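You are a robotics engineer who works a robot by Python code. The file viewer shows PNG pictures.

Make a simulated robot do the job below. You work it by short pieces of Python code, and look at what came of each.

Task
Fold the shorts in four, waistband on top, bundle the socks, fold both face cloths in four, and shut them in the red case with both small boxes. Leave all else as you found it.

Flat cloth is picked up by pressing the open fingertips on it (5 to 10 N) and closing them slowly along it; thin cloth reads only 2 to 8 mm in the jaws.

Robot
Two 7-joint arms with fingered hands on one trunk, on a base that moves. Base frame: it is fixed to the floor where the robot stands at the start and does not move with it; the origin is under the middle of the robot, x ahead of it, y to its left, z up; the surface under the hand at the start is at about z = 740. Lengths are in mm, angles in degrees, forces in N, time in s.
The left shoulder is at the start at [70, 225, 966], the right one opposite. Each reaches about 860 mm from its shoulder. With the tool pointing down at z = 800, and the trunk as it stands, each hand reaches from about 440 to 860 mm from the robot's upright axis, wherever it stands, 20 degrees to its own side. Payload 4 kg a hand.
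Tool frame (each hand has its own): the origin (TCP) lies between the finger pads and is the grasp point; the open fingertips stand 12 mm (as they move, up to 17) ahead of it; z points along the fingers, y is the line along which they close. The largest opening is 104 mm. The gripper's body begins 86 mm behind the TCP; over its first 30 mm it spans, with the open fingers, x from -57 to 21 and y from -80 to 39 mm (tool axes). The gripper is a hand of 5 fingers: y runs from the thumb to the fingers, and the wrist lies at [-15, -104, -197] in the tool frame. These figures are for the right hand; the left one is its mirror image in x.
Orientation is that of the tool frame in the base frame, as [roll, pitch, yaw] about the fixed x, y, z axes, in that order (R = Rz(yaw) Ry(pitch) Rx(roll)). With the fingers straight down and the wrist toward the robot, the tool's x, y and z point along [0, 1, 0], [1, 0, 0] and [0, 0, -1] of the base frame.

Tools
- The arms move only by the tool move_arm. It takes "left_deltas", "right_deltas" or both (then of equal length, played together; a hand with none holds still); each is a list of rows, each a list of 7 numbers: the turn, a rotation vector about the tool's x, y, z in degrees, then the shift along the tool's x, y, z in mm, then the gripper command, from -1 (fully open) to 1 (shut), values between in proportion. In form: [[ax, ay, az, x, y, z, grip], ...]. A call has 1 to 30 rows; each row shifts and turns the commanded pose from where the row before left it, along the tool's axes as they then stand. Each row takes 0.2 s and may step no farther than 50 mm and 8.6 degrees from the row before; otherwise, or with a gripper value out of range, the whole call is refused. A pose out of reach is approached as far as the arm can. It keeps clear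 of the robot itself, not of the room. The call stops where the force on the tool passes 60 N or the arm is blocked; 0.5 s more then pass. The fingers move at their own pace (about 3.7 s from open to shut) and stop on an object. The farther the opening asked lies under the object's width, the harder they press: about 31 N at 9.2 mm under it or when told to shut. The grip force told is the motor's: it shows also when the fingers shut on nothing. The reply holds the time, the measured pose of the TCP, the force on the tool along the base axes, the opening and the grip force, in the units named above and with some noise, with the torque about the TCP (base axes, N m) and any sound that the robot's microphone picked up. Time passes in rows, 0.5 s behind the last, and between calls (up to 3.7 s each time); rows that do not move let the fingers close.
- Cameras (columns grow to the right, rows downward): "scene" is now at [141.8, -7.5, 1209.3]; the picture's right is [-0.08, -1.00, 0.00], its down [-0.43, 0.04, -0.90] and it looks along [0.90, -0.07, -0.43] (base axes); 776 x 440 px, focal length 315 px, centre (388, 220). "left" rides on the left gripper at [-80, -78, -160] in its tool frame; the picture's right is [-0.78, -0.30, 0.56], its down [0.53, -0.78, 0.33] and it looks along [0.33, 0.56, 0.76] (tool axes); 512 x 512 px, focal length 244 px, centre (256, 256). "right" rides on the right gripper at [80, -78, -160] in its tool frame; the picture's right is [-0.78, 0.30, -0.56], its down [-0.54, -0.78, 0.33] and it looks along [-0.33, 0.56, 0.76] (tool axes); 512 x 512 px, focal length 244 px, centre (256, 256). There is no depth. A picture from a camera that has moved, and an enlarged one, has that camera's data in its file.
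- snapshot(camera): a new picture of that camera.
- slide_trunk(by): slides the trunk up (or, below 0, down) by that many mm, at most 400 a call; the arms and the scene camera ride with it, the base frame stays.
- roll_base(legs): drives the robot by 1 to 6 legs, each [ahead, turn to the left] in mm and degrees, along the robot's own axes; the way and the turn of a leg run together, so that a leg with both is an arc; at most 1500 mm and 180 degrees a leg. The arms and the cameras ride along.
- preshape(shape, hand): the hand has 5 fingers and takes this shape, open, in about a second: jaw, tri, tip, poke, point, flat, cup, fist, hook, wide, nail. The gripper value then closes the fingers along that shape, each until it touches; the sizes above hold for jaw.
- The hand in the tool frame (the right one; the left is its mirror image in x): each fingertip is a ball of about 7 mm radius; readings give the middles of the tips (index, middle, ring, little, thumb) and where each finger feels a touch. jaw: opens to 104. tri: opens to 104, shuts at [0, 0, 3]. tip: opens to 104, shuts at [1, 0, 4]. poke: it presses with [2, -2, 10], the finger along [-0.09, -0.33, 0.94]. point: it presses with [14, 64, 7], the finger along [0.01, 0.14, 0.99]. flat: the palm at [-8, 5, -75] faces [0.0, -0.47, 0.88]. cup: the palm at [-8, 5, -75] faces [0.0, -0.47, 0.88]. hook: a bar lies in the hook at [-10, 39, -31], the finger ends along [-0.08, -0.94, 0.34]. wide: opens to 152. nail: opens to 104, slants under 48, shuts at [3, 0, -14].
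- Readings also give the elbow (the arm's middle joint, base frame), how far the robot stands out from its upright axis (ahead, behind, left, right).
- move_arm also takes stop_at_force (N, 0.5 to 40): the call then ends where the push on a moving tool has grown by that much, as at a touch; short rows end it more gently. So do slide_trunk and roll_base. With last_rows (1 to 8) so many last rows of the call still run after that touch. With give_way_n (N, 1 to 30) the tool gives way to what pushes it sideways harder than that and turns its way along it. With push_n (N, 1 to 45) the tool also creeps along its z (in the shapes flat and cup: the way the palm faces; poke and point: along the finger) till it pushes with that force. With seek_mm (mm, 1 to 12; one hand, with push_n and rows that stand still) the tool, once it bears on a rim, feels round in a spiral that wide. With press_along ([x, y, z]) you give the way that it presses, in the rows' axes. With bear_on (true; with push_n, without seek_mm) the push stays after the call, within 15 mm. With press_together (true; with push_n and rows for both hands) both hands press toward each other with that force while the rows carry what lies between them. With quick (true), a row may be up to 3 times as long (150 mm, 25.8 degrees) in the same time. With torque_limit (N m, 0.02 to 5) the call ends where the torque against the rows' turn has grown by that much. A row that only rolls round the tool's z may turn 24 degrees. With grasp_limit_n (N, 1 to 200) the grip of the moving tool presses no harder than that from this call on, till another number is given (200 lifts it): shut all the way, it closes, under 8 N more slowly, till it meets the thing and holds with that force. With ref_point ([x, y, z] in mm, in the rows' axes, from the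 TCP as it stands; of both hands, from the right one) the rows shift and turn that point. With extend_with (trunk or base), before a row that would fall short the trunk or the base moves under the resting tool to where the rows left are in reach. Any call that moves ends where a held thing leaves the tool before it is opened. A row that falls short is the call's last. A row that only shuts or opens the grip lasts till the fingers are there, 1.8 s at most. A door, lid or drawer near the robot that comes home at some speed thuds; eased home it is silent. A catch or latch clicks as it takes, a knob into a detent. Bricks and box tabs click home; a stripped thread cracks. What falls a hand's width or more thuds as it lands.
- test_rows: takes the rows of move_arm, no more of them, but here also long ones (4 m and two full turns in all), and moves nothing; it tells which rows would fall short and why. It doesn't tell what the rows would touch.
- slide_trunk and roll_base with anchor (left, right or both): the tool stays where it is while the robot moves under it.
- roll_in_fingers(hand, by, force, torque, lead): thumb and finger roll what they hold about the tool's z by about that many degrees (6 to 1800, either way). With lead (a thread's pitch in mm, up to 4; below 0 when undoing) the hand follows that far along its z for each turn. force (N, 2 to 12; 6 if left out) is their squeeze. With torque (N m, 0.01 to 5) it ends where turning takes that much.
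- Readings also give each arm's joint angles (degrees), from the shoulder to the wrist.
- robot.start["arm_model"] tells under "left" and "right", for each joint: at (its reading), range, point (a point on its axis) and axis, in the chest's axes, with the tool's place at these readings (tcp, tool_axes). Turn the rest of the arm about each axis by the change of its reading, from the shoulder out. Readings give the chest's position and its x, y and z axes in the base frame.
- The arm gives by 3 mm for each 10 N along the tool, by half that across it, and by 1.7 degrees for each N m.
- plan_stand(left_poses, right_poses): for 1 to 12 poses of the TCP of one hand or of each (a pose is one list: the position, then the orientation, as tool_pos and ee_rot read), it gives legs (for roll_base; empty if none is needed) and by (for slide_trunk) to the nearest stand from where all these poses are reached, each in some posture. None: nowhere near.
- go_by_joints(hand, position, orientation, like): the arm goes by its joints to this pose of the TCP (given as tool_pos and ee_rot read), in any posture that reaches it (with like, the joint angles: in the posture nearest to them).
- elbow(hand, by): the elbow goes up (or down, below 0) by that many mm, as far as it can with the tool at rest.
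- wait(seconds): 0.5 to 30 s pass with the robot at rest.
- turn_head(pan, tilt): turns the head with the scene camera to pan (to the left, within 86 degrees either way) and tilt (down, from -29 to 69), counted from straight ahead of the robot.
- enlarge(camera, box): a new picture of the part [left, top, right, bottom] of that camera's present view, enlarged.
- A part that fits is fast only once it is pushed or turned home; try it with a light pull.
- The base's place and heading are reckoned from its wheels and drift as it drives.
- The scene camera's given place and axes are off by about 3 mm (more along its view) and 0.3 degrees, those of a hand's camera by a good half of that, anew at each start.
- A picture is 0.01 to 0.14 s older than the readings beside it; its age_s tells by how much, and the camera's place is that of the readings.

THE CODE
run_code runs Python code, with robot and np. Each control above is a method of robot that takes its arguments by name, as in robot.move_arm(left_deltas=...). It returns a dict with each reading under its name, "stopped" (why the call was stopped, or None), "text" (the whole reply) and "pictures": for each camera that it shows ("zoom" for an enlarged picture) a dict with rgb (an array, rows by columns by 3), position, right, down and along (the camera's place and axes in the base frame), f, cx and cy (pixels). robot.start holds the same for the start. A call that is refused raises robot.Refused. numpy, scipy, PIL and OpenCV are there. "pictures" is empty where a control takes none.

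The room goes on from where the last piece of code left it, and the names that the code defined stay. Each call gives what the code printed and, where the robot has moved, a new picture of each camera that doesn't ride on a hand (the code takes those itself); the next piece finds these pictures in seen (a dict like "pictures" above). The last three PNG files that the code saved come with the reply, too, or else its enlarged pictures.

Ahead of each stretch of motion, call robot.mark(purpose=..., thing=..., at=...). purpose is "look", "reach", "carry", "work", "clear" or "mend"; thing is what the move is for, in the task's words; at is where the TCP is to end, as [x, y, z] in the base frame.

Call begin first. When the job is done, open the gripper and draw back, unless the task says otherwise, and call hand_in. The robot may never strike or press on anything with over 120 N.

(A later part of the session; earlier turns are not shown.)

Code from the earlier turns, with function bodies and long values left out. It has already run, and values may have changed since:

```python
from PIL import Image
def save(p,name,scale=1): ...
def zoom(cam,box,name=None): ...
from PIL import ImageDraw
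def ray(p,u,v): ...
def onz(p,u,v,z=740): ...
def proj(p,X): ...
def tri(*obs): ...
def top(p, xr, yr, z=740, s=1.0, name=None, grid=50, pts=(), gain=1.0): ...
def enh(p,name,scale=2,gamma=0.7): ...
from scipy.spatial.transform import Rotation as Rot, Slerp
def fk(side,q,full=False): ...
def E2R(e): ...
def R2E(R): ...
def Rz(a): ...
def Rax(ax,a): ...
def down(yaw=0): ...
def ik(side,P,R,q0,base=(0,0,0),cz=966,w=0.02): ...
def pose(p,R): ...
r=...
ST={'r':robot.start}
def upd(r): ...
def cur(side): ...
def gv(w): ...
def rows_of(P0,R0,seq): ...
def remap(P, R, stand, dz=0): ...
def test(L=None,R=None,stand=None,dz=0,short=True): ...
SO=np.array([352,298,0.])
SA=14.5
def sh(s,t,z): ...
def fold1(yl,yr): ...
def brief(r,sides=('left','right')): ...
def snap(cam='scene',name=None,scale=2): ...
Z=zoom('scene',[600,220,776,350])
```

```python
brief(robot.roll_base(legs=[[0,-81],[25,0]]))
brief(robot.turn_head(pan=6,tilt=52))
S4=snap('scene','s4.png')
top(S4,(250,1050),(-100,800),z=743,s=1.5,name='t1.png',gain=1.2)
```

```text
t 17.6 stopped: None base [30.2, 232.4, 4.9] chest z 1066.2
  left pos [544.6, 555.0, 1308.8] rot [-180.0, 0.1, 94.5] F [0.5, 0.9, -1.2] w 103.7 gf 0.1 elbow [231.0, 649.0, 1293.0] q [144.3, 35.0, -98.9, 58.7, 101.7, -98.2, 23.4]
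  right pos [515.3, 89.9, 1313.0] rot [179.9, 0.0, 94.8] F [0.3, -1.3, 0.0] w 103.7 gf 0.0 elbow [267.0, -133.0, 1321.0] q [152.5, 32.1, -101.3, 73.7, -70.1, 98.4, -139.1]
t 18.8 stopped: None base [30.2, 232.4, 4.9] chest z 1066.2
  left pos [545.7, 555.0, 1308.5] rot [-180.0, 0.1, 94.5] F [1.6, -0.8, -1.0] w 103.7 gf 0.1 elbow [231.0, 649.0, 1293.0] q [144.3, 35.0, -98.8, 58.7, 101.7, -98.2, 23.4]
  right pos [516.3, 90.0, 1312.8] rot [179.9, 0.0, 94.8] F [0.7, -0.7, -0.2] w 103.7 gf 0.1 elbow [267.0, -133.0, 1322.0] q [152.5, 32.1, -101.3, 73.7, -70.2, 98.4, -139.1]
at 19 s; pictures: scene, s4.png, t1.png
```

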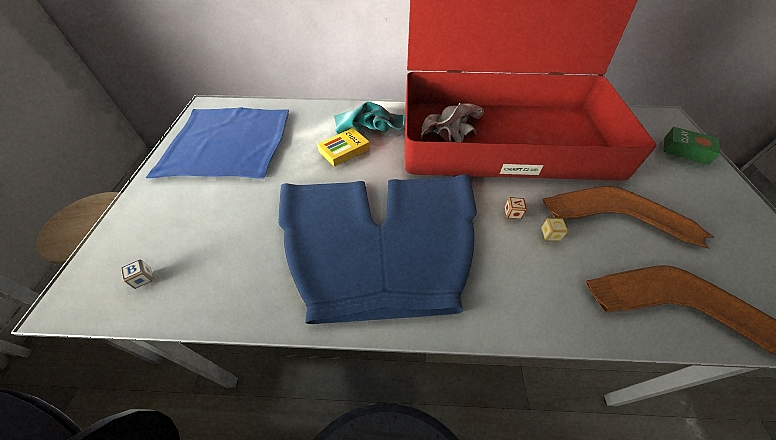

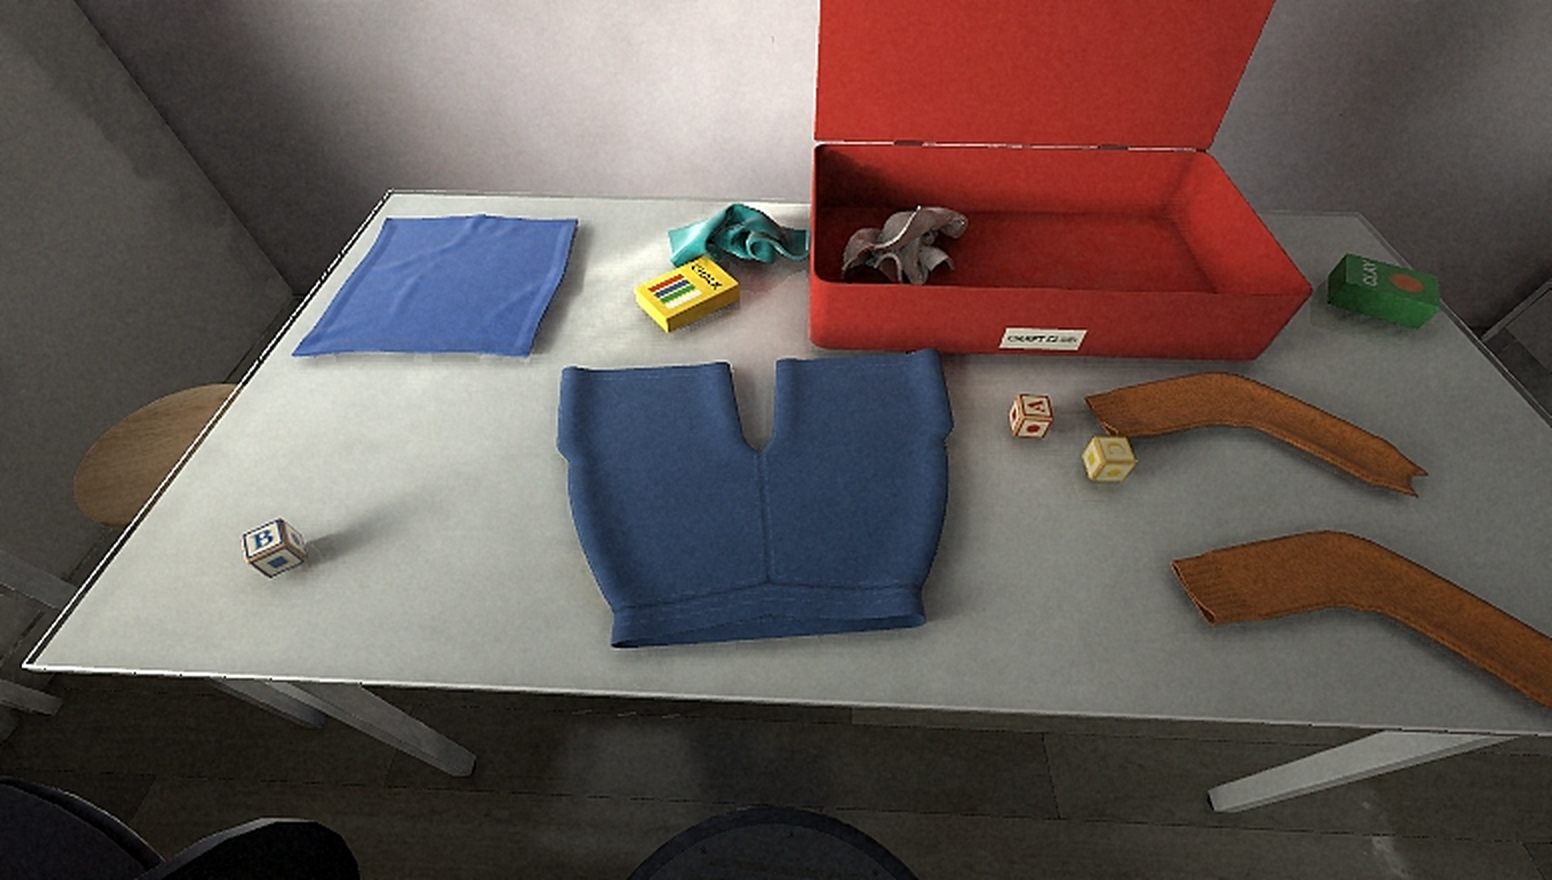

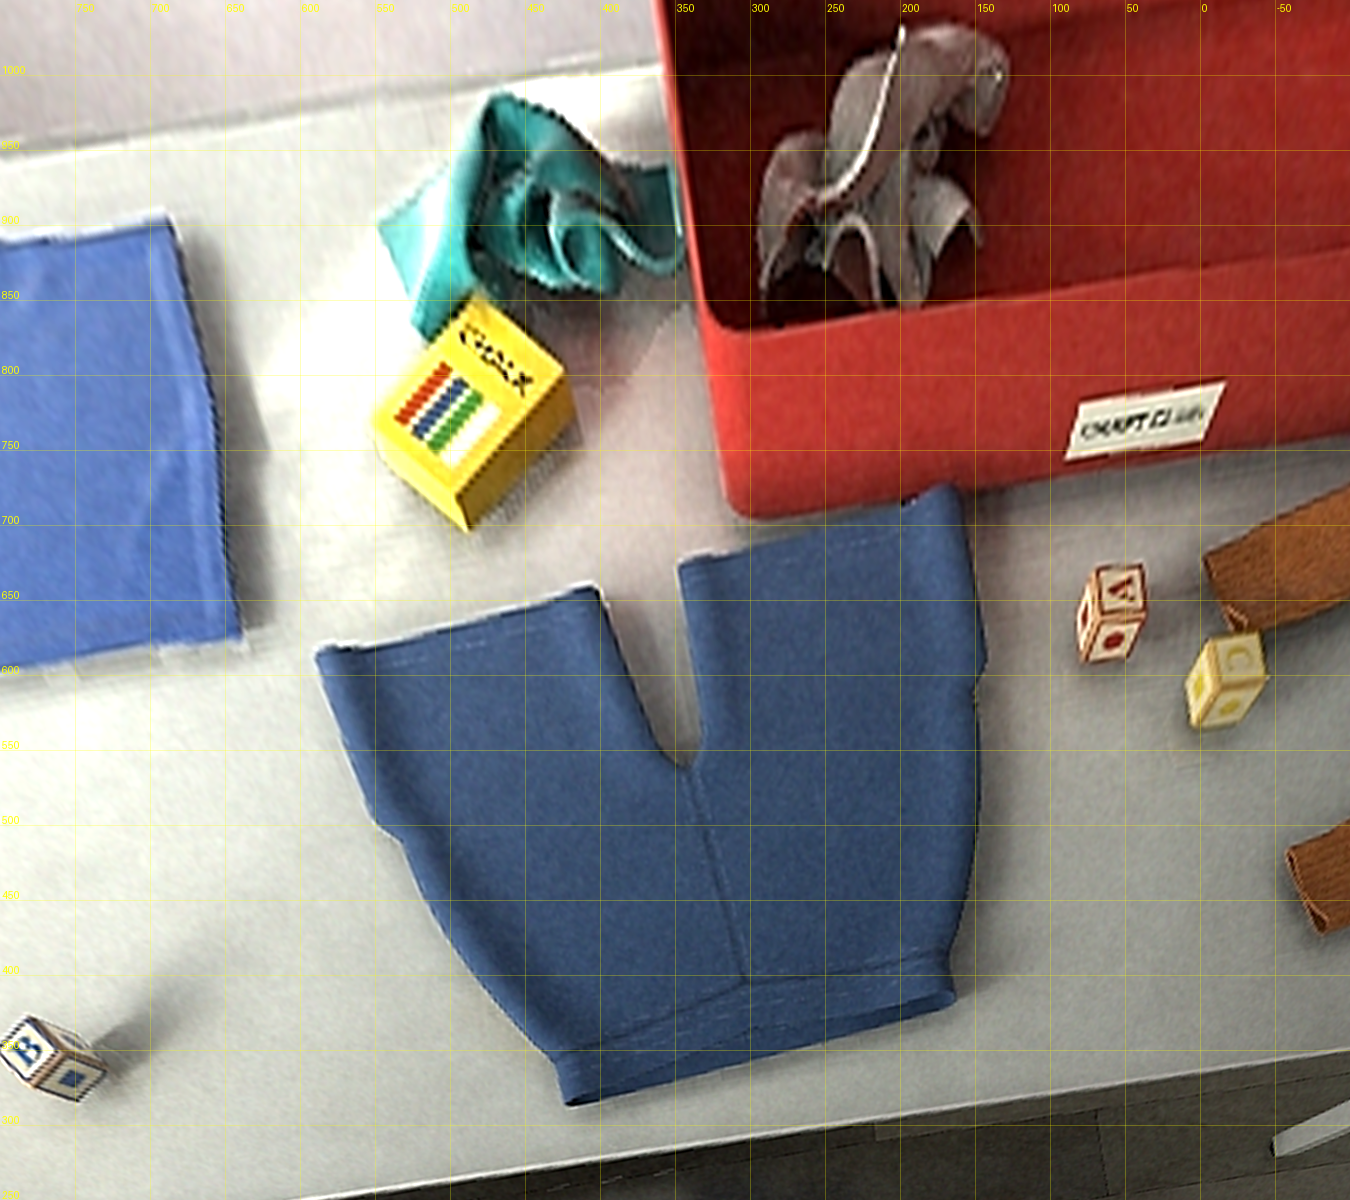

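```python
Zsh=zoom('scene',[250,165,500,335]); enh(Zsh,'z1.png',2,0.7)
Zt4=zoom('scene',[315,90,420,168]); enh(Zt4,'z2.png',2,0.8)
Zg4=zoom('scene',[405,90,500,150]); enh(Zg4,'z3.png',2,0.7)
Zb4=zoom('scene',[140,95,300,185])
REF={'S4':S4,'teal':Zt4,'grey':Zg4,'blue':Zb4}
```

```text
at 19 s; pictures: z1.png, z2.png, z3.png
```

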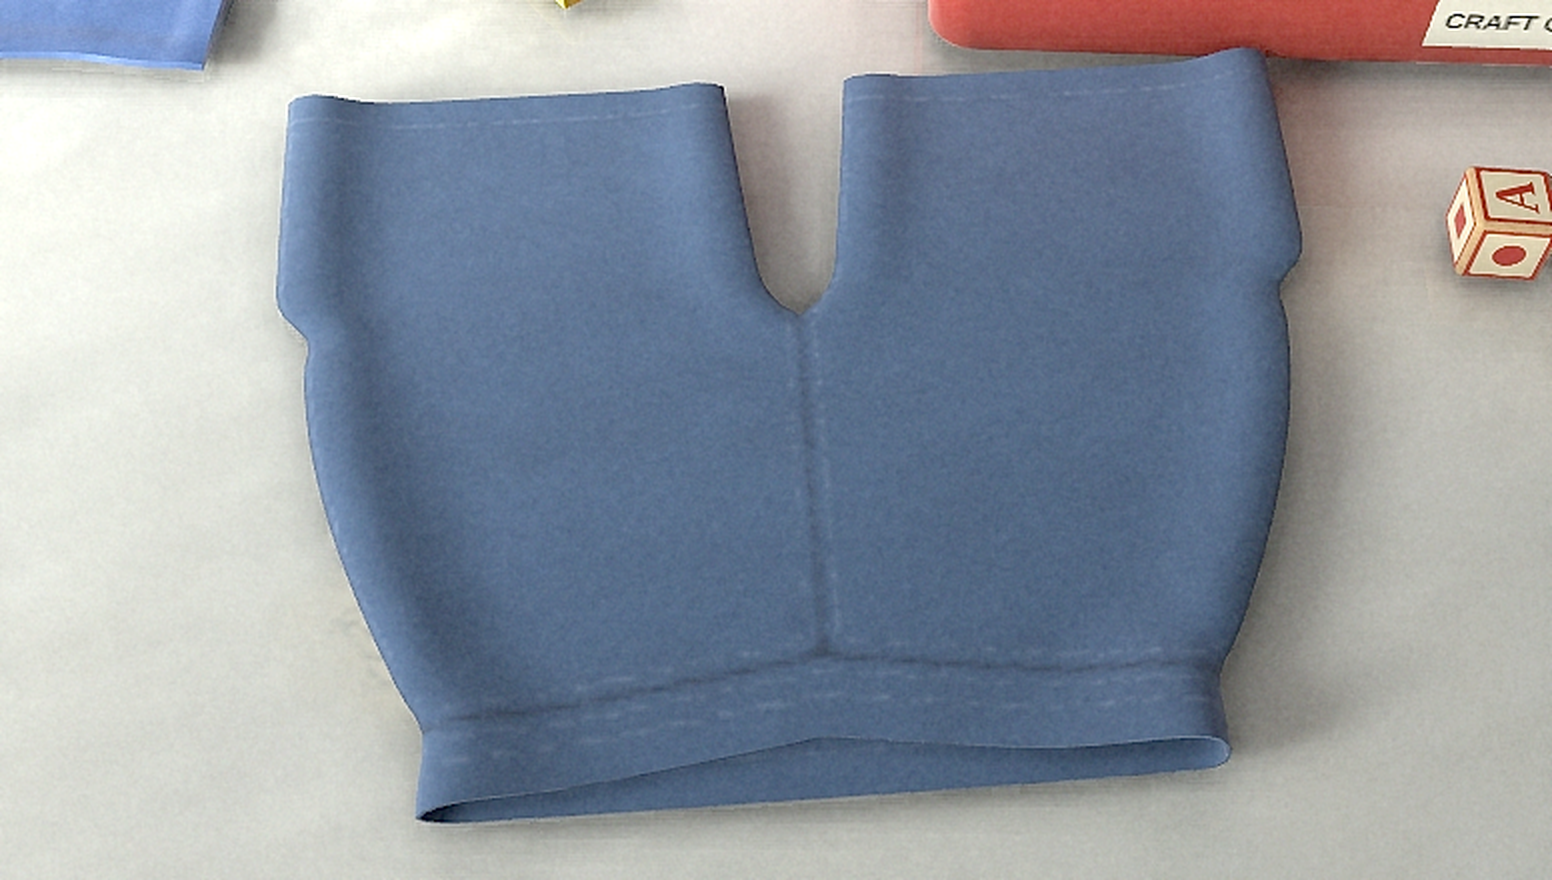

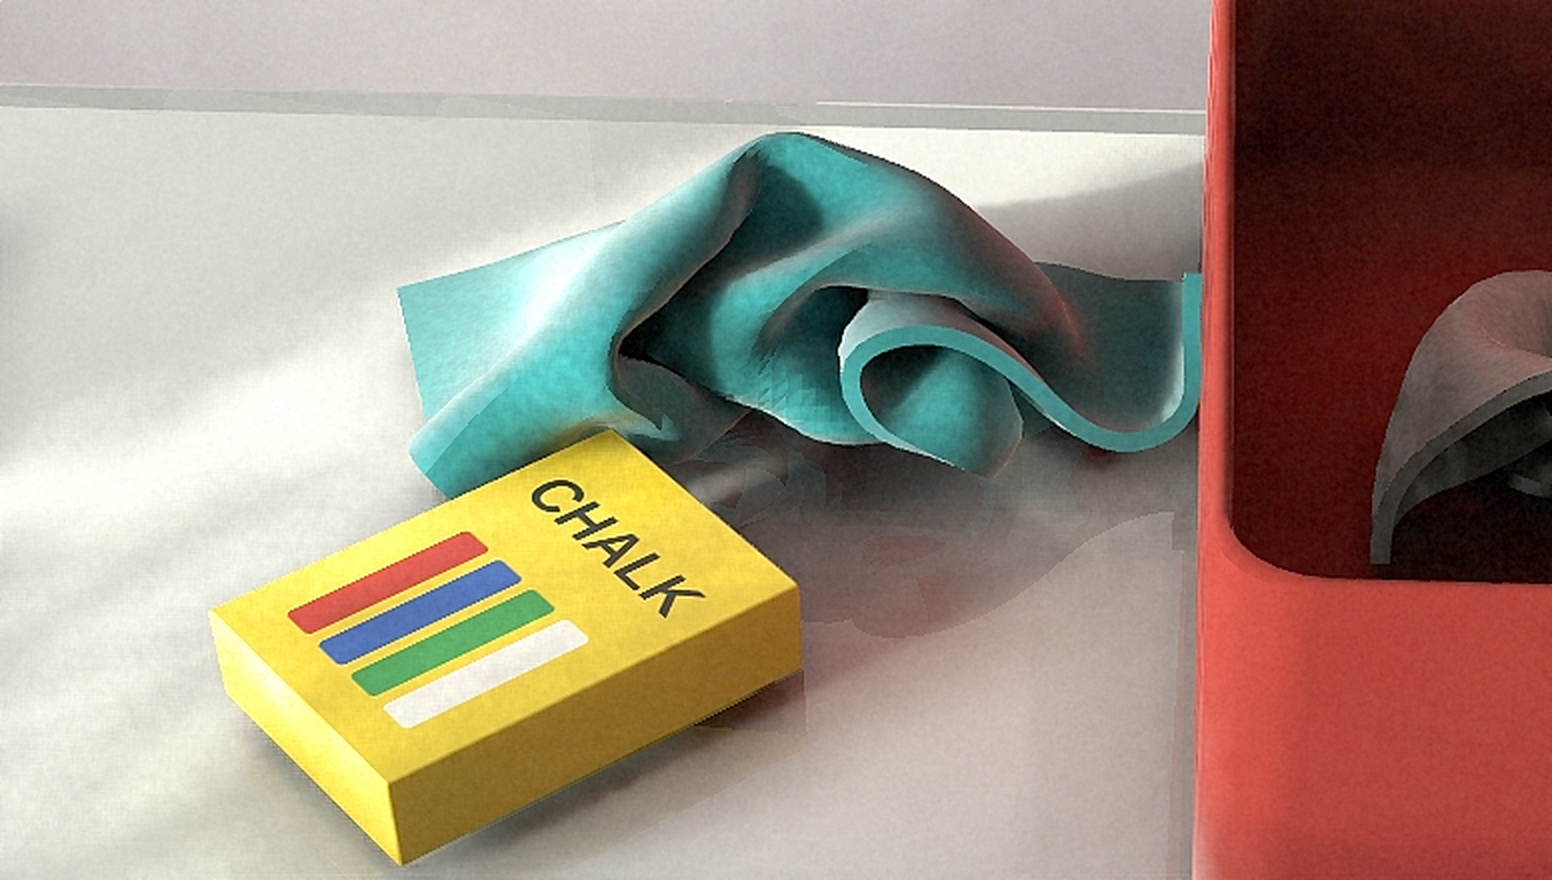

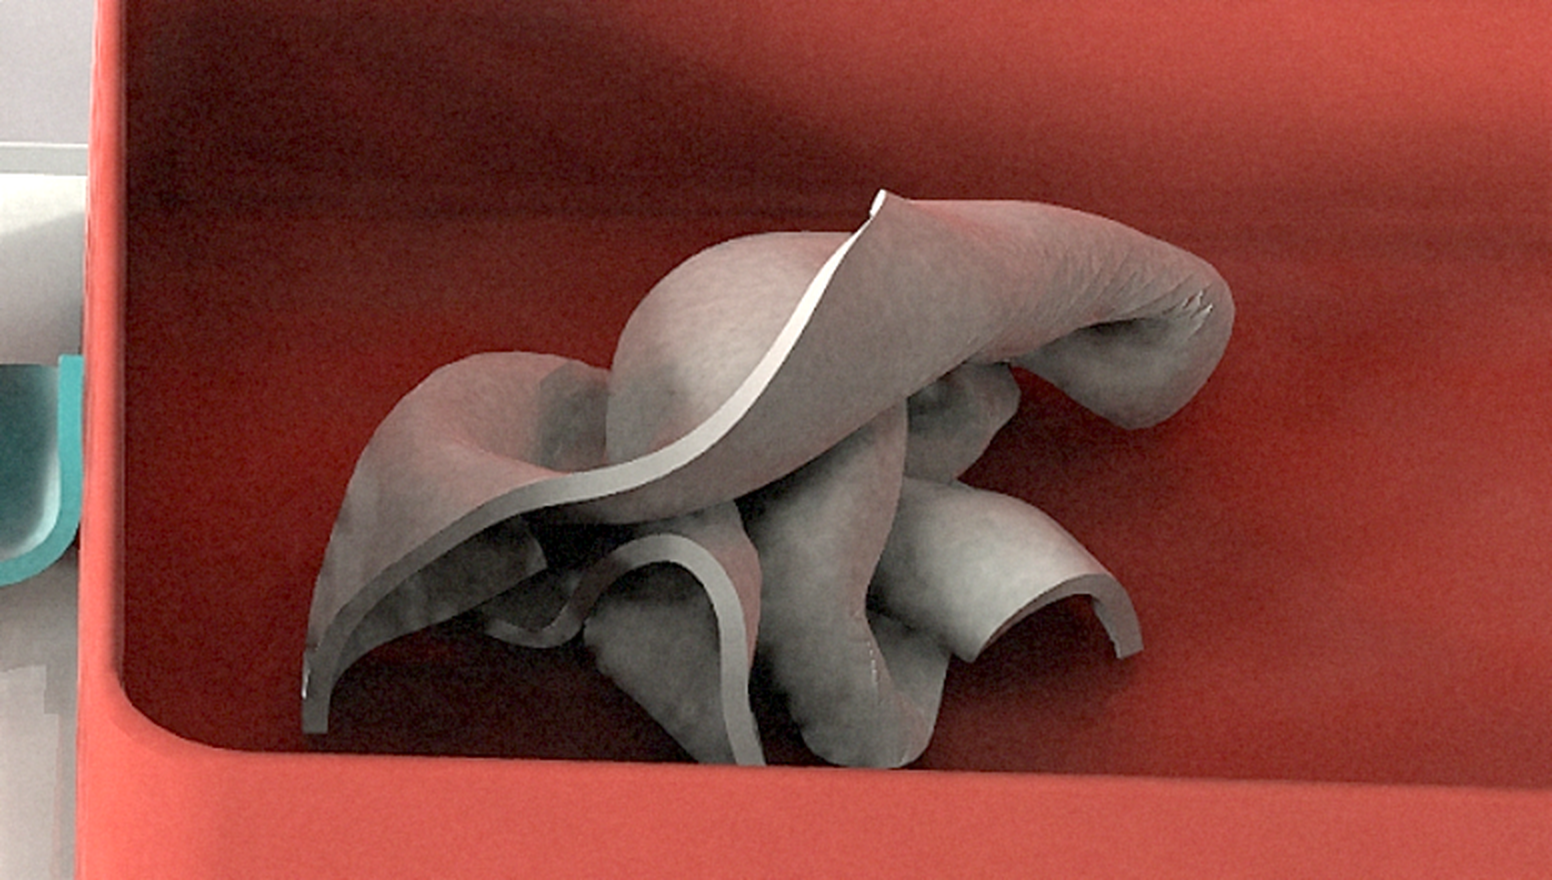

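```python
from scipy.interpolate import CubicSpline, PchipInterpolator
from scipy.spatial.transform import RotationSpline
TZ=738.
def px(p,u,v,z,sc=2): return onz(p,u/sc,v/sc,z)
pts={'wl':(418,820,743),'wr':(1228,765,745),'cr':(801,316,743),'lo':(290,100,750),'li':(722,85,750),'ri':(846,78,750),'ro':(1262,52,755),'wc':(825,650,745),
     'e1':(1220,700,747),'e2':(1222,660,747),'e3':(1290,350,750),'e4':(1300,240,750),'e5':(1283,130,750),'l1':(420,750,747),'l4':(277,290,750),'l5':(283,180,750)}
W={k:px(Zsh,*v) for k,v in pts.items()}
SO=(W['wl']+W['wr'])/2; SO[2]=0
d=W['cr']-SO; SA=np.degrees(np.arctan2(d[1],d[0])); print(SO,SA)
def st(P): return (Rz(-SA)@(np.array(P)-SO)).round(0)
for k in W: print(k,W[k].round(),st(W[k]))
print('case foot',st(px(Zsh,970,47,TZ)),st(px(Zsh,1540,64,TZ)),'blockA',st(px(Zsh,1460,275,TZ)))
GRIP={'left':104.,'right':104.}
def spline(start,wps):
    # wps: list of (P,R,w); returns f(u), u in 0..1 by path length (rotation counted too)
    Ps=[np.array(start[0],float)]+[np.array(w[0],float) for w in wps]; Rs=[start[1]]+[w[1] for w in wps]
    seg=[max(np.linalg.norm(Ps[i+1]-Ps[i]),5.5*np.degrees(Rot.from_matrix(Rs[i].T@Rs[i+1]).magnitude()),1e-3) for i in range(len(wps))]
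    return Ps,Rs,np.array(seg)
def plan(L=None,R=None,step=35.,ease=True,n=None,starts=None):
    arms={s:w for s,w in(('left',L),('right',R)) if w is not None}
    data={s:spline(starts[s] if starts else cur(s),w) for s,w in arms.items()}
    same=len(set(len(w) for w in arms.values()))==1
    if same:
        seg=np.max([d[2] for d in data.values()],0); data={s:(d[0],d[1],seg) for s,d in data.items()}
    tot=max(d[2].sum() for d in data.values())
    N=n or max(2,int(np.ceil(tot/step))+(2 if ease else 0))
    while True:
        if ease:
            k=min(3,N//2); v=np.ones(N)
            for i in range(k): v[i]=v[N-1-i]=(i+1)/(k+1)
            u=np.cumsum(v)/v.sum()
        else: u=np.arange(1,N+1)/N
        u=np.clip(u,0,1)
        out={};ok=True
        for s,(Ps,Rs,seg) in data.items():
            t=np.r_[0,np.cumsum(seg)]/seg.sum(); t[-1]=1
            fp=PchipInterpolator(t,np.array(Ps)); fr=Slerp(t,Rot.from_matrix(np.array(Rs)))
            ws=[w[2] if len(w)>2 and w[2] is not None else None for w in arms[s]]
            g=GRIP[s]; gl=[]
            for w in ws:
                g=g if w is None else w; gl.append(g)
            seq=[(fp(x),fr(x).as_matrix(),gv(gl[min(len(gl)-1,max(0,np.searchsorted(t,x-1e-9)-1))])) for x in u]
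            rows=rows_of(Ps[0],Rs[0],seq); a=np.array(rows)
            if np.linalg.norm(a[:,:3],axis=1).max()>8.5 or np.linalg.norm(a[:,3:6],axis=1).max()>49.5: ok=False
            out[s]=(rows,seq,gl[-1])
        if ok: return out
        N+=1
def chk(pl):
    kw={s+'_deltas':v[0] for s,v in pl.items()}
    n=len(next(iter(kw.values())))
    if n>30:
        kw={}
        for s,v in pl.items():
            idx=np.unique(np.linspace(0,n-1,30).round().astype(int)); kw[s+'_deltas']=rows_of(*cur(s),[v[1][i] for i in idx])
    t=robot.test_rows(**kw)['text']
    return n,'\n'.join(l for l in t.split('\n') if 'fingertips' not in l)
def run(pl,show=True,hold=0,**kw):
    rows={s:v[0]+[[0,0,0,0,0,0,v[0][-1][6]]]*hold for s,v in pl.items()}
    n=len(next(iter(rows.values()))); parts=int(np.ceil(n/30)); m=int(np.ceil(n/parts))
    for i in range(0,n,m):
        r=upd(robot.move_arm(**{s+'_deltas':v[i:i+m] for s,v in rows.items()},**kw))
        if r['stopped']: break
    for s,v in pl.items(): GRIP[s]=v[2]
    if show: brief(r,tuple(pl))
    return r
def go(L=None,R=None,step=35.,ease=True,n=None,force=False,hold=0,**kw):
    pl=plan(L,R,step,ease,n); nn,t=chk(pl)
    if 'every row is in reach' not in t and not force:
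        print('NOT RUN',nn,t); return None
    return run(pl,hold=hold,**kw)
YL,YR=down(SA-82),down(SA+60)
Lw=[(np.array([670,400,1120.]),down(SA-45),46),(sh(252,-200,900),YL),(sh(252,-200,795),YL)]
Rw=[(np.array([450,70,1100.]),down(SA+20),46),(sh(36,-135,890),YR),(sh(36,-128,795),YR)]
pl=plan(Lw,Rw,step=40); print(chk(pl))
```

```text
[346.01101837 292.94518242   0.        ] 14.028577704068097
wl [313. 422. 743.] [ -1. 134. 743.]
wr [379. 163. 745.] [   1. -134.  745.]
cr [537. 341. 743.] [197.   0. 743.]
lo [608. 587. 750.] [325. 222. 750.]
li [652. 400. 750.] [323.  30. 750.]
ri [667. 347. 750.] [324. -26. 750.]
ro [713. 164. 755.] [ 325. -214.  755.]
wc [395. 303. 745.] [ 50.  -2. 745.]
e1 [401. 167. 747.] [  23. -135.  747.]
e2 [416. 167. 747.] [  37. -139.  747.]
e3 [551. 148. 750.] [ 164. -191.  750.]
e4 [609. 145. 750.] [ 219. -208.  750.]
e5 [671. 153. 750.] [ 281. -215.  750.]
l1 [334. 429. 747.] [ 21. 134. 747.]
l4 [506. 550. 750.] [217. 211. 750.]
l5 [562. 571. 750.] [277. 217. 750.]
case foot [353. -86. 738.] [ 327. -348.  738.] blockA [ 206. -275.  738.]
(20, 'every row is in reach')
at 19 s; pictures: scene
```

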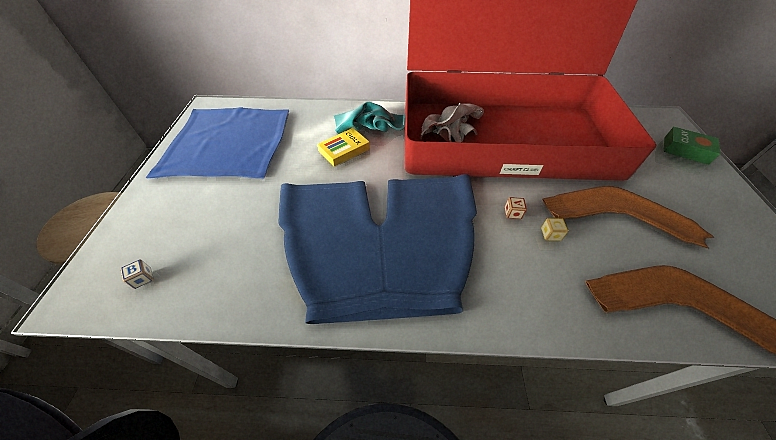

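```python
Lw=[(np.array([670,400,1120.]),down(SA-45),46),(sh(258,-199,900),YL),(sh(258,-199,785),YL)]
Rw=[(np.array([450,70,1100.]),down(SA+20),46),(sh(32,-130,890),YR),(sh(32,-124,785),YR)]
robot.mark(purpose="reach", thing="shorts", at=list(sh(258,-199,750)))
r=go(Lw,Rw,step=40)
print(r['left_fingertips'],r['right_fingertips'])
snap('left','l.png'); snap('right','r.png'); S=snap('scene','s.png')
```

```text
t 23.5 stopped: None base [30.2, 232.4, 4.9] chest z 1065.8
  left pos [644.1, 162.2, 784.9] rot [-179.9, 0.2, 22.0] F [-0.4, -0.6, -1.5] w 46.8 gf 0.1 elbow [407.1, 486.0, 1030.0] q [84.2, 2.8, -96.5, 57.1, 103.8, -46.7, -24.9]
  right pos [407.1, 179.8, 785.0] rot [179.9, 0.0, 164.0] F [0.5, 0.7, -0.6] w 45.8 gf 0.0 elbow [355.0, -214.0, 1090.0] q [98.8, 51.4, -118.7, 132.6, -114.1, 34.6, -159.2]
  > left joints allow a turn about the tool's z of: [30.0, -100.0]
  > right joints allow a turn about the tool's z of: [350.0, 0.0]
[[-5.7, 29.7, 4.2], [11.3, 29.4, 3.7], [27.1, 29.7, 0.5], [43.8, 32.8, -11.6], [-0.1, -31.2, 2.9]] [[5.4, 30.0, 4.0], [-11.5, 30.0, 3.9], [-27.0, 31.0, -0.1], [-43.3, 32.8, -11.9], [0.7, -31.1, 3.3]]
at 24 s; pictures: scene, l.png, r.png, s.png
```

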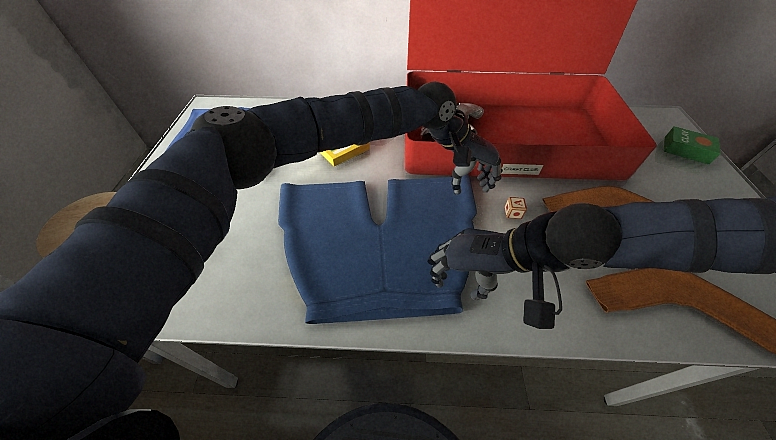

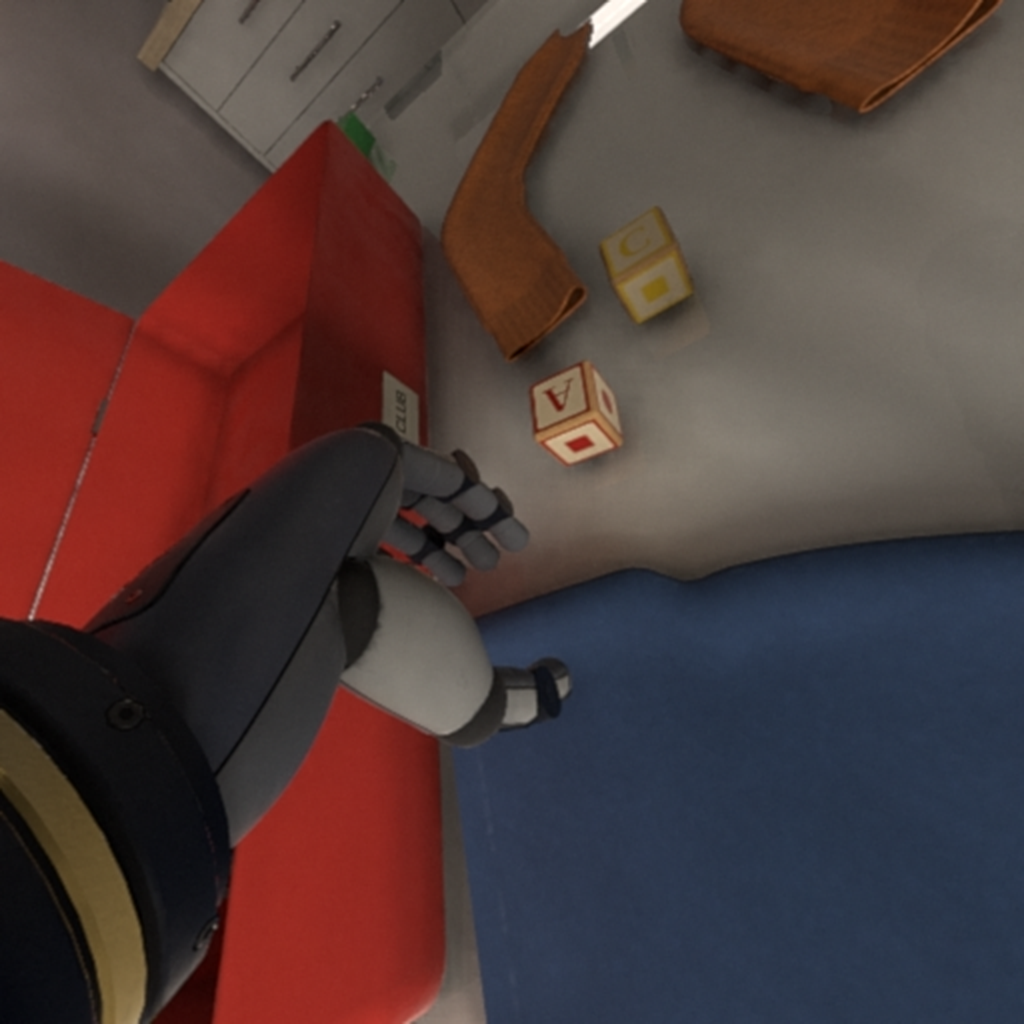

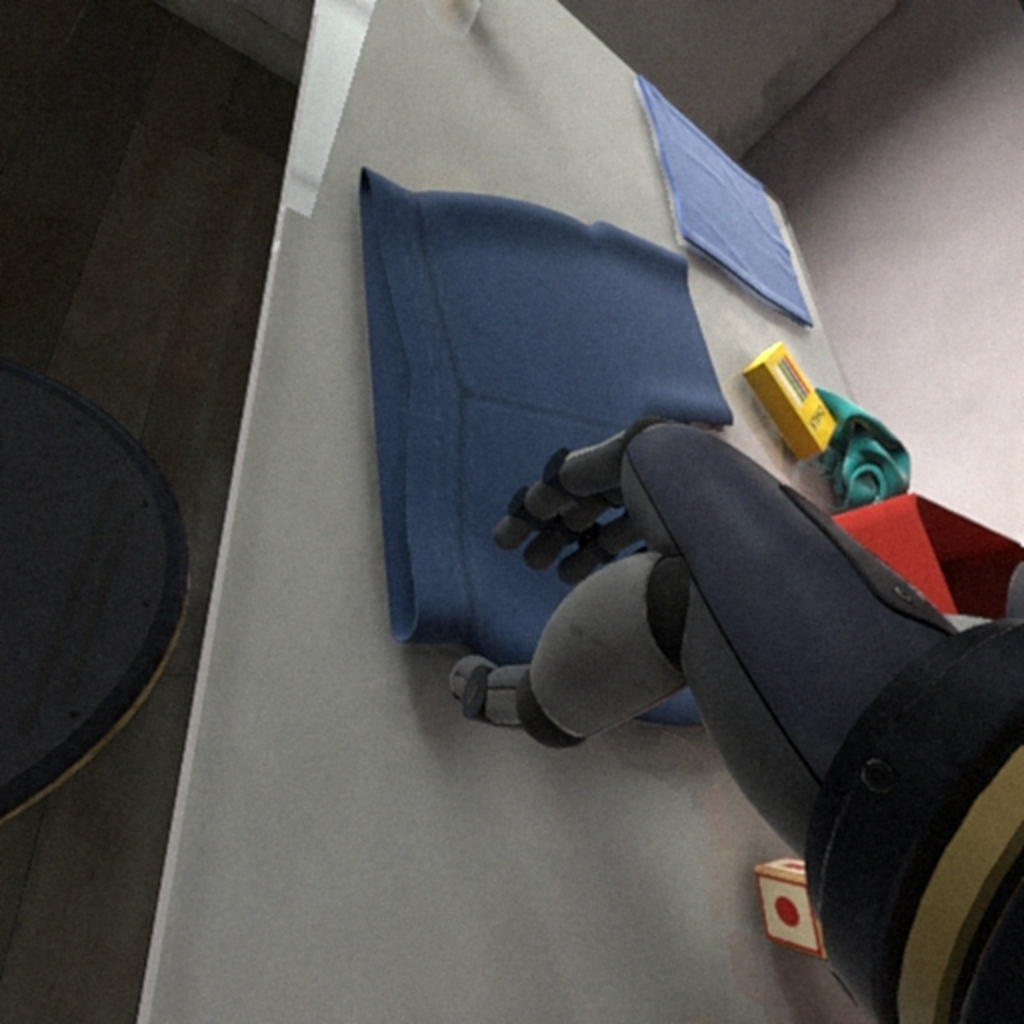

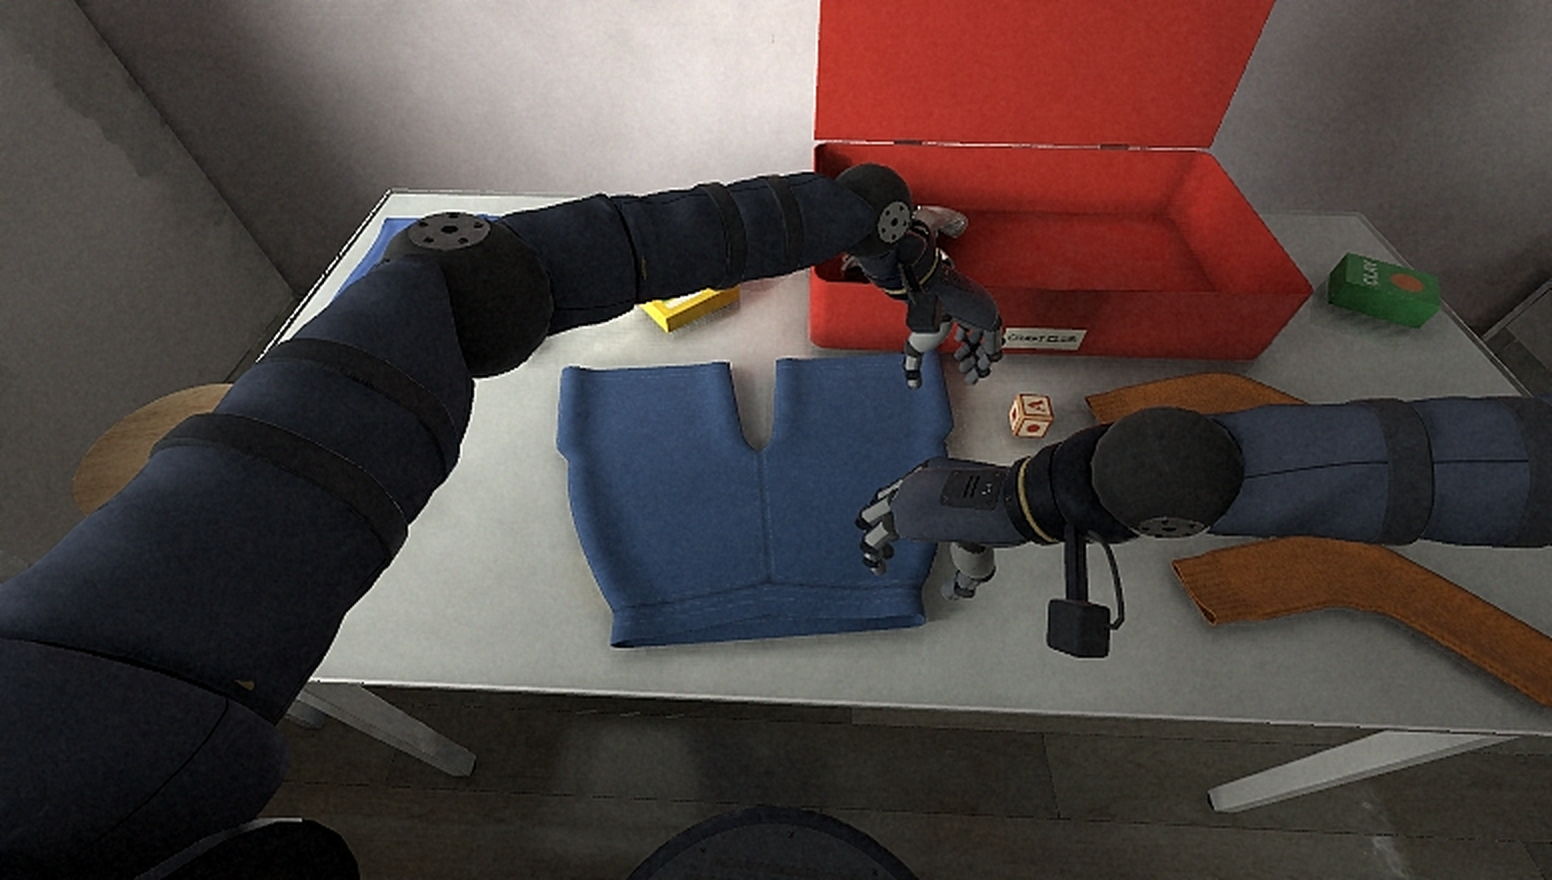

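```python
def tips(side):
    P,R=cur(side); return P+np.array(ST['r'][side+'_fingertips'])@R.T
def overlay(p,pts,name,scale=2,col=(255,0,255),gain=1.3):
    im=Image.fromarray(np.clip(np.asarray(p['rgb'])*gain,0,255).astype(np.uint8)); im=im.resize((im.width*scale,im.height*scale),Image.LANCZOS); d=ImageDraw.Draw(im)
    for q in pts:
        u,v=proj(p,q)*scale; d.ellipse([u-5,v-5,u+5,v+5],outline=col,width=2)
    im.save(name)
Lp=snap('left');Rp=snap('right')
def land(side,z=742):
    t=tips(side); t[:,2]=z; return t
overlay(Lp,land('left'),'l.png');overlay(Rp,land('right'),'r.png')
print('blockA foot',tri((Lp,571/2,465/2),(S4,1015/2,435/2)), 'waist corner',tri((Rp,400/2,641/2),(Zsh,1228/2,765/2)),'wl',tri((Rp,364/2,168/2),(Zsh,418/2,820/2)))
def arc(s,t0,t1,h,zend,R0,R1,n=6,z0=750):
    out=[]
    for a in np.linspace(0,180,n+1)[1:]:
        f=(1-np.cos(np.radians(a)))/2
        Rm=Slerp([0,1],Rot.from_matrix([R0,R1]))(f).as_matrix()
        out.append((sh(s,t0+(t1-t0)*f,z0+(zend-z0)*f+h*np.sin(np.radians(a))**0.9 if a<180 else zend),Rm,0))
    return out
dS=Rz(SA)@np.array([1,0,0])
for yr,tl in((60,0),(50,0),(45,0),(40,-15)):
    La=arc(258,-199,196,150,765,YL,Rax(dS,-30)@YL); Ra=arc(32,-124,120,95,765,YR,Rax(dS,tl)@down(SA+yr))
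    print(yr,tl,chk(plan(La,Ra,step=25)))
```

```text
blockA foot (array([663.7,  54.4, 687.8]), [5.6, 5.6]) waist corner (array([378.9, 164.7, 751.2]), [2.0, 2.0]) wl (array([310.9, 420. , 751.4]), [0.8, 0.8])
60 0 (23, 'every row is in reach')
50 0 (23, 'every row is in reach')
45 0 (23, 'every row is in reach')
40 -15 (23, 'every row is in reach')
at 24 s; pictures: scene, l.png, r.png
```

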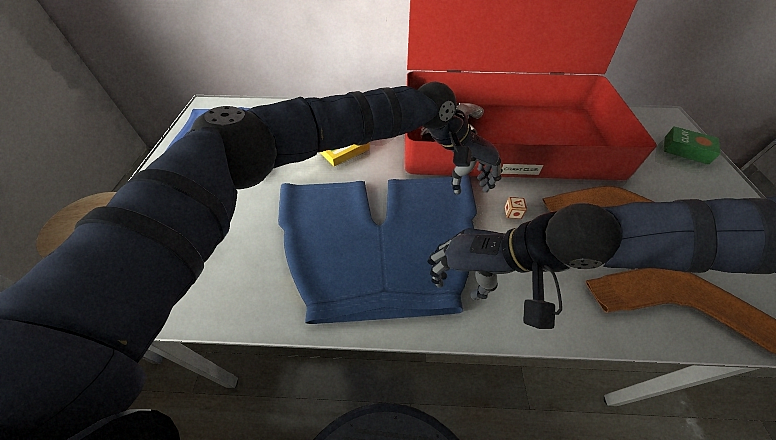

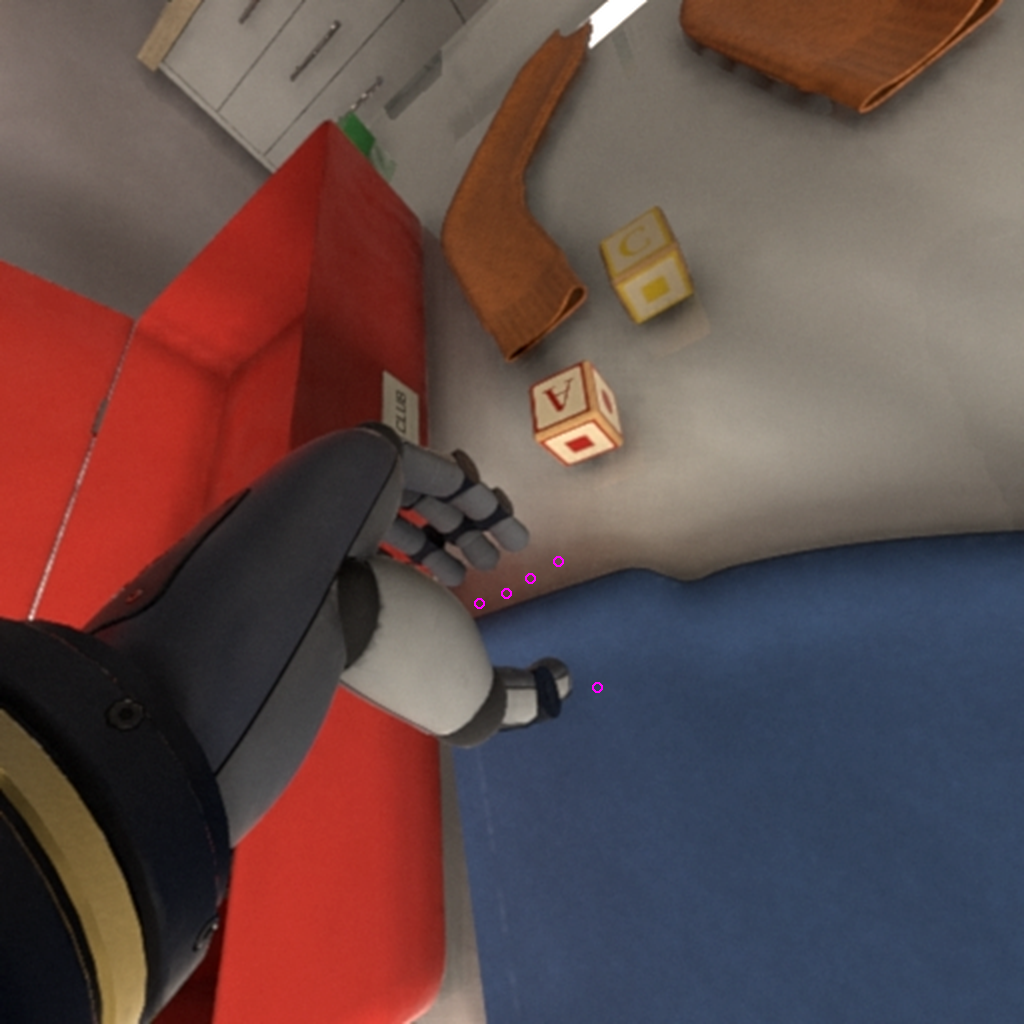

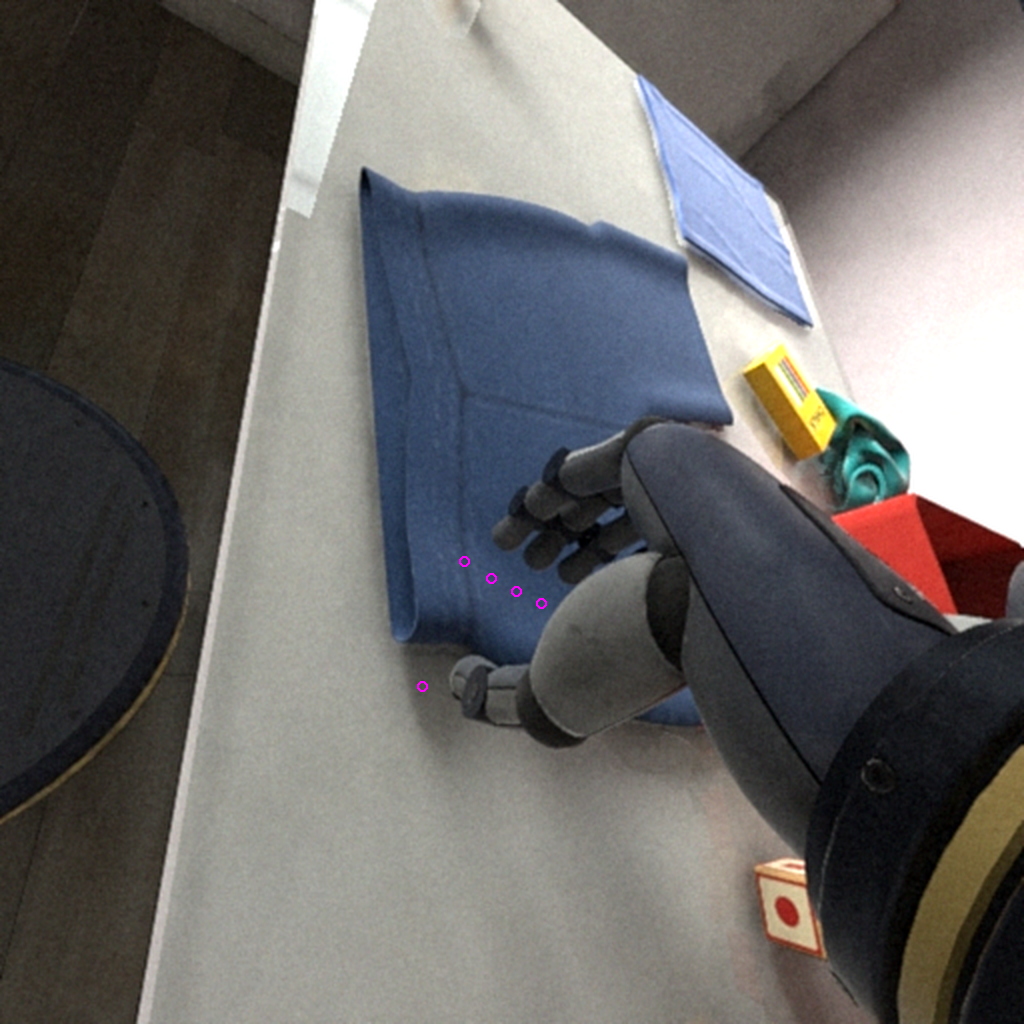

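```python
robot.mark(purpose="reach", thing="shorts", at=list(sh(258,-199,752)))
r=go([(sh(258,-199,763),YL,46)],[(sh(36,-124,763),YR,46)],step=8)
g=gv(46)
rows=[[0,0,0,0,0,0,g]]*7
r=robot.move_arm(left_deltas=rows,right_deltas=rows,push_n=6); brief(r)
print(r['left_fingertips'],r['right_fingertips'])
```

```text
t 24.8 stopped: None base [30.2, 232.4, 4.9] chest z 1065.8
  left pos [645.2, 161.5, 763.8] rot [-179.9, -0.2, 22.0] F [0.0, 0.0, -0.5] w 46.8 gf 0.1 elbow [406.0, 482.0, 1017.0] q [82.0, 2.2, -96.6, 55.7, 102.6, -45.3, -26.1]
  right pos [411.3, 181.7, 763.1] rot [179.9, 0.0, 164.0] F [0.1, 0.4, -0.2] w 45.8 gf 0.1 elbow [360.0, -209.0, 1076.0] q [95.1, 50.2, -119.0, 130.3, -118.0, 33.3, -158.3]
  > left joints allow a turn about the tool's z of: [30.0, -100.0]
  > right joints allow a turn about the tool's z of: [350.0, -10.0]
t 26.5 stopped: None base [30.2, 232.4, 4.9] chest z 1065.9
  left pos [645.2, 161.5, 753.2] rot [-179.8, -0.4, 22.0] F [-1.4, -1.2, 7.3] w 46.3 gf 0.1 elbow [405.0, 479.0, 1010.0] q [80.7, 1.6, -96.5, 54.3, 102.1, -44.9, -27.1]
  right pos [410.6, 182.7, 753.1] rot [179.5, 0.2, 164.1] F [1.1, -1.4, 5.6] w 45.5 gf 0.0 elbow [361.0, -208.0, 1068.0] q [92.9, 50.1, -118.9, 129.5, -120.9, 32.5, -157.5]
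  > left_mean force: [-0.56, -0.66, 1.97]
  > right_mean force: [0.54, -0.49, 2.1]
  > left joints allow a turn about the tool's z of: [30.0, -100.0]
  > right joints allow a turn about the tool's z of: [350.0, -10.0]
[[-5.7, 29.7, 4.2], [11.3, 29.4, 3.7], [27.1, 29.7, 0.5], [43.8, 32.8, -11.6], [-0.1, -31.2, 2.9]] [[5.8, 29.3, 4.3], [-10.9, 27.9, 4.4], [-27.0, 31.0, -0.1], [-43.3, 32.8, -11.9], [0.7, -31.1, 3.3]]
at 26 s; pictures: scene
```

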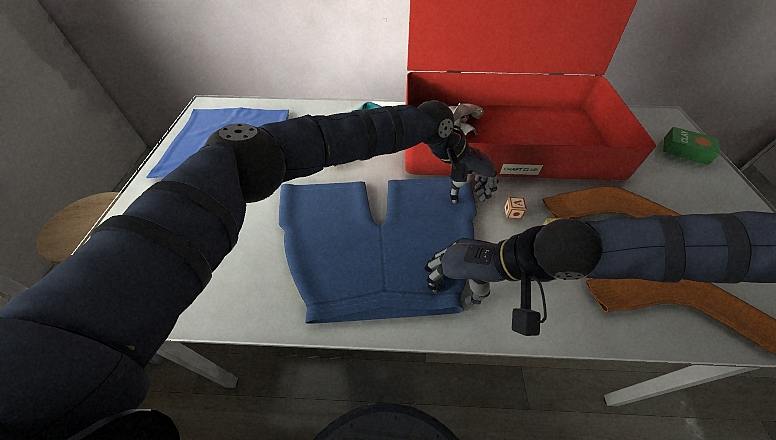

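```python
TZ=741.
def pinch(sides,w0=None,push=6,n=10,pre=0,**kw):
    d={}
    for s in sides:
        w=GRIP[s] if w0 is None else w0
        d[s+'_deltas']=[[0,0,0,0,0,0,gv(w)]]*pre+[[0,0,0,0,0,0,gv(x)] for x in np.linspace(w,0,n+1)[1:]]+[[0,0,0,0,0,0,1.0]]*2
        GRIP[s]=0
    r=robot.move_arm(**d,push_n=push,**kw); brief(r,sides)
    for s in sides: print('  ',s,r[s+'_fingertips'])
    return r
robot.mark(purpose="work", thing="shorts", at=list(sh(258,-199,753)))
r=pinch(('left','right'))
a=zoom('left',[180,220,360,400]);b=zoom('right',[160,220,340,400])
def side(ps,name,gain=1.5,scale=1.5):
    a=np.hstack([np.asarray(p['rgb']) for p in ps]).astype(float)/255
    a=np.clip(a*gain,0,1)**0.85
    im=Image.fromarray((a*255).astype(np.uint8)); im.resize((int(im.width*scale),int(im.height*scale)),Image.LANCZOS).save(name)
side([a,b],'h.png')
```

```text
t 32.2 stopped: None base [30.2, 232.4, 4.8] chest z 1065.8
  left pos [645.4, 161.2, 752.2] rot [179.5, -0.3, 22.1] F [-1.0, -0.2, 6.6] w 5.5 gf 31.0 elbow [404.0, 481.0, 1008.0] q [80.2, 2.0, -96.1, 54.7, 101.8, -44.3, -27.2]
  right pos [411.1, 183.0, 752.7] rot [179.5, 0.2, 164.1] F [0.9, 0.3, 7.9] w 8.6 gf 30.3 elbow [361.0, -208.0, 1067.0] q [92.9, 50.0, -118.8, 129.5, -120.9, 32.6, -157.5]
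  > left_mean force: [-1.48, -0.95, 5.72]
  > left_touch: [[-10.0, 12.8, 11.9], -, -, -, -]
  > right_mean force: [1.44, -0.38, 5.98]
  > left joints allow a turn about the tool's z of: [30.0, -100.0]
  > right joints allow a turn about the tool's z of: [350.0, -10.0]
   left [[-5.7, 11.3, 3.7], [10.5, 6.5, 1.6], [26.9, 5.0, 1.1], [42.8, 7.9, -12.4], [-2.0, -2.8, 0.0]]
   right [[7.0, 12.5, 2.8], [-9.8, 13.6, 3.1], [-27.2, 8.0, -0.2], [-43.7, 10.4, -12.2], [1.7, -2.0, 0.3]]
at 32 s; pictures: scene, h.png
```

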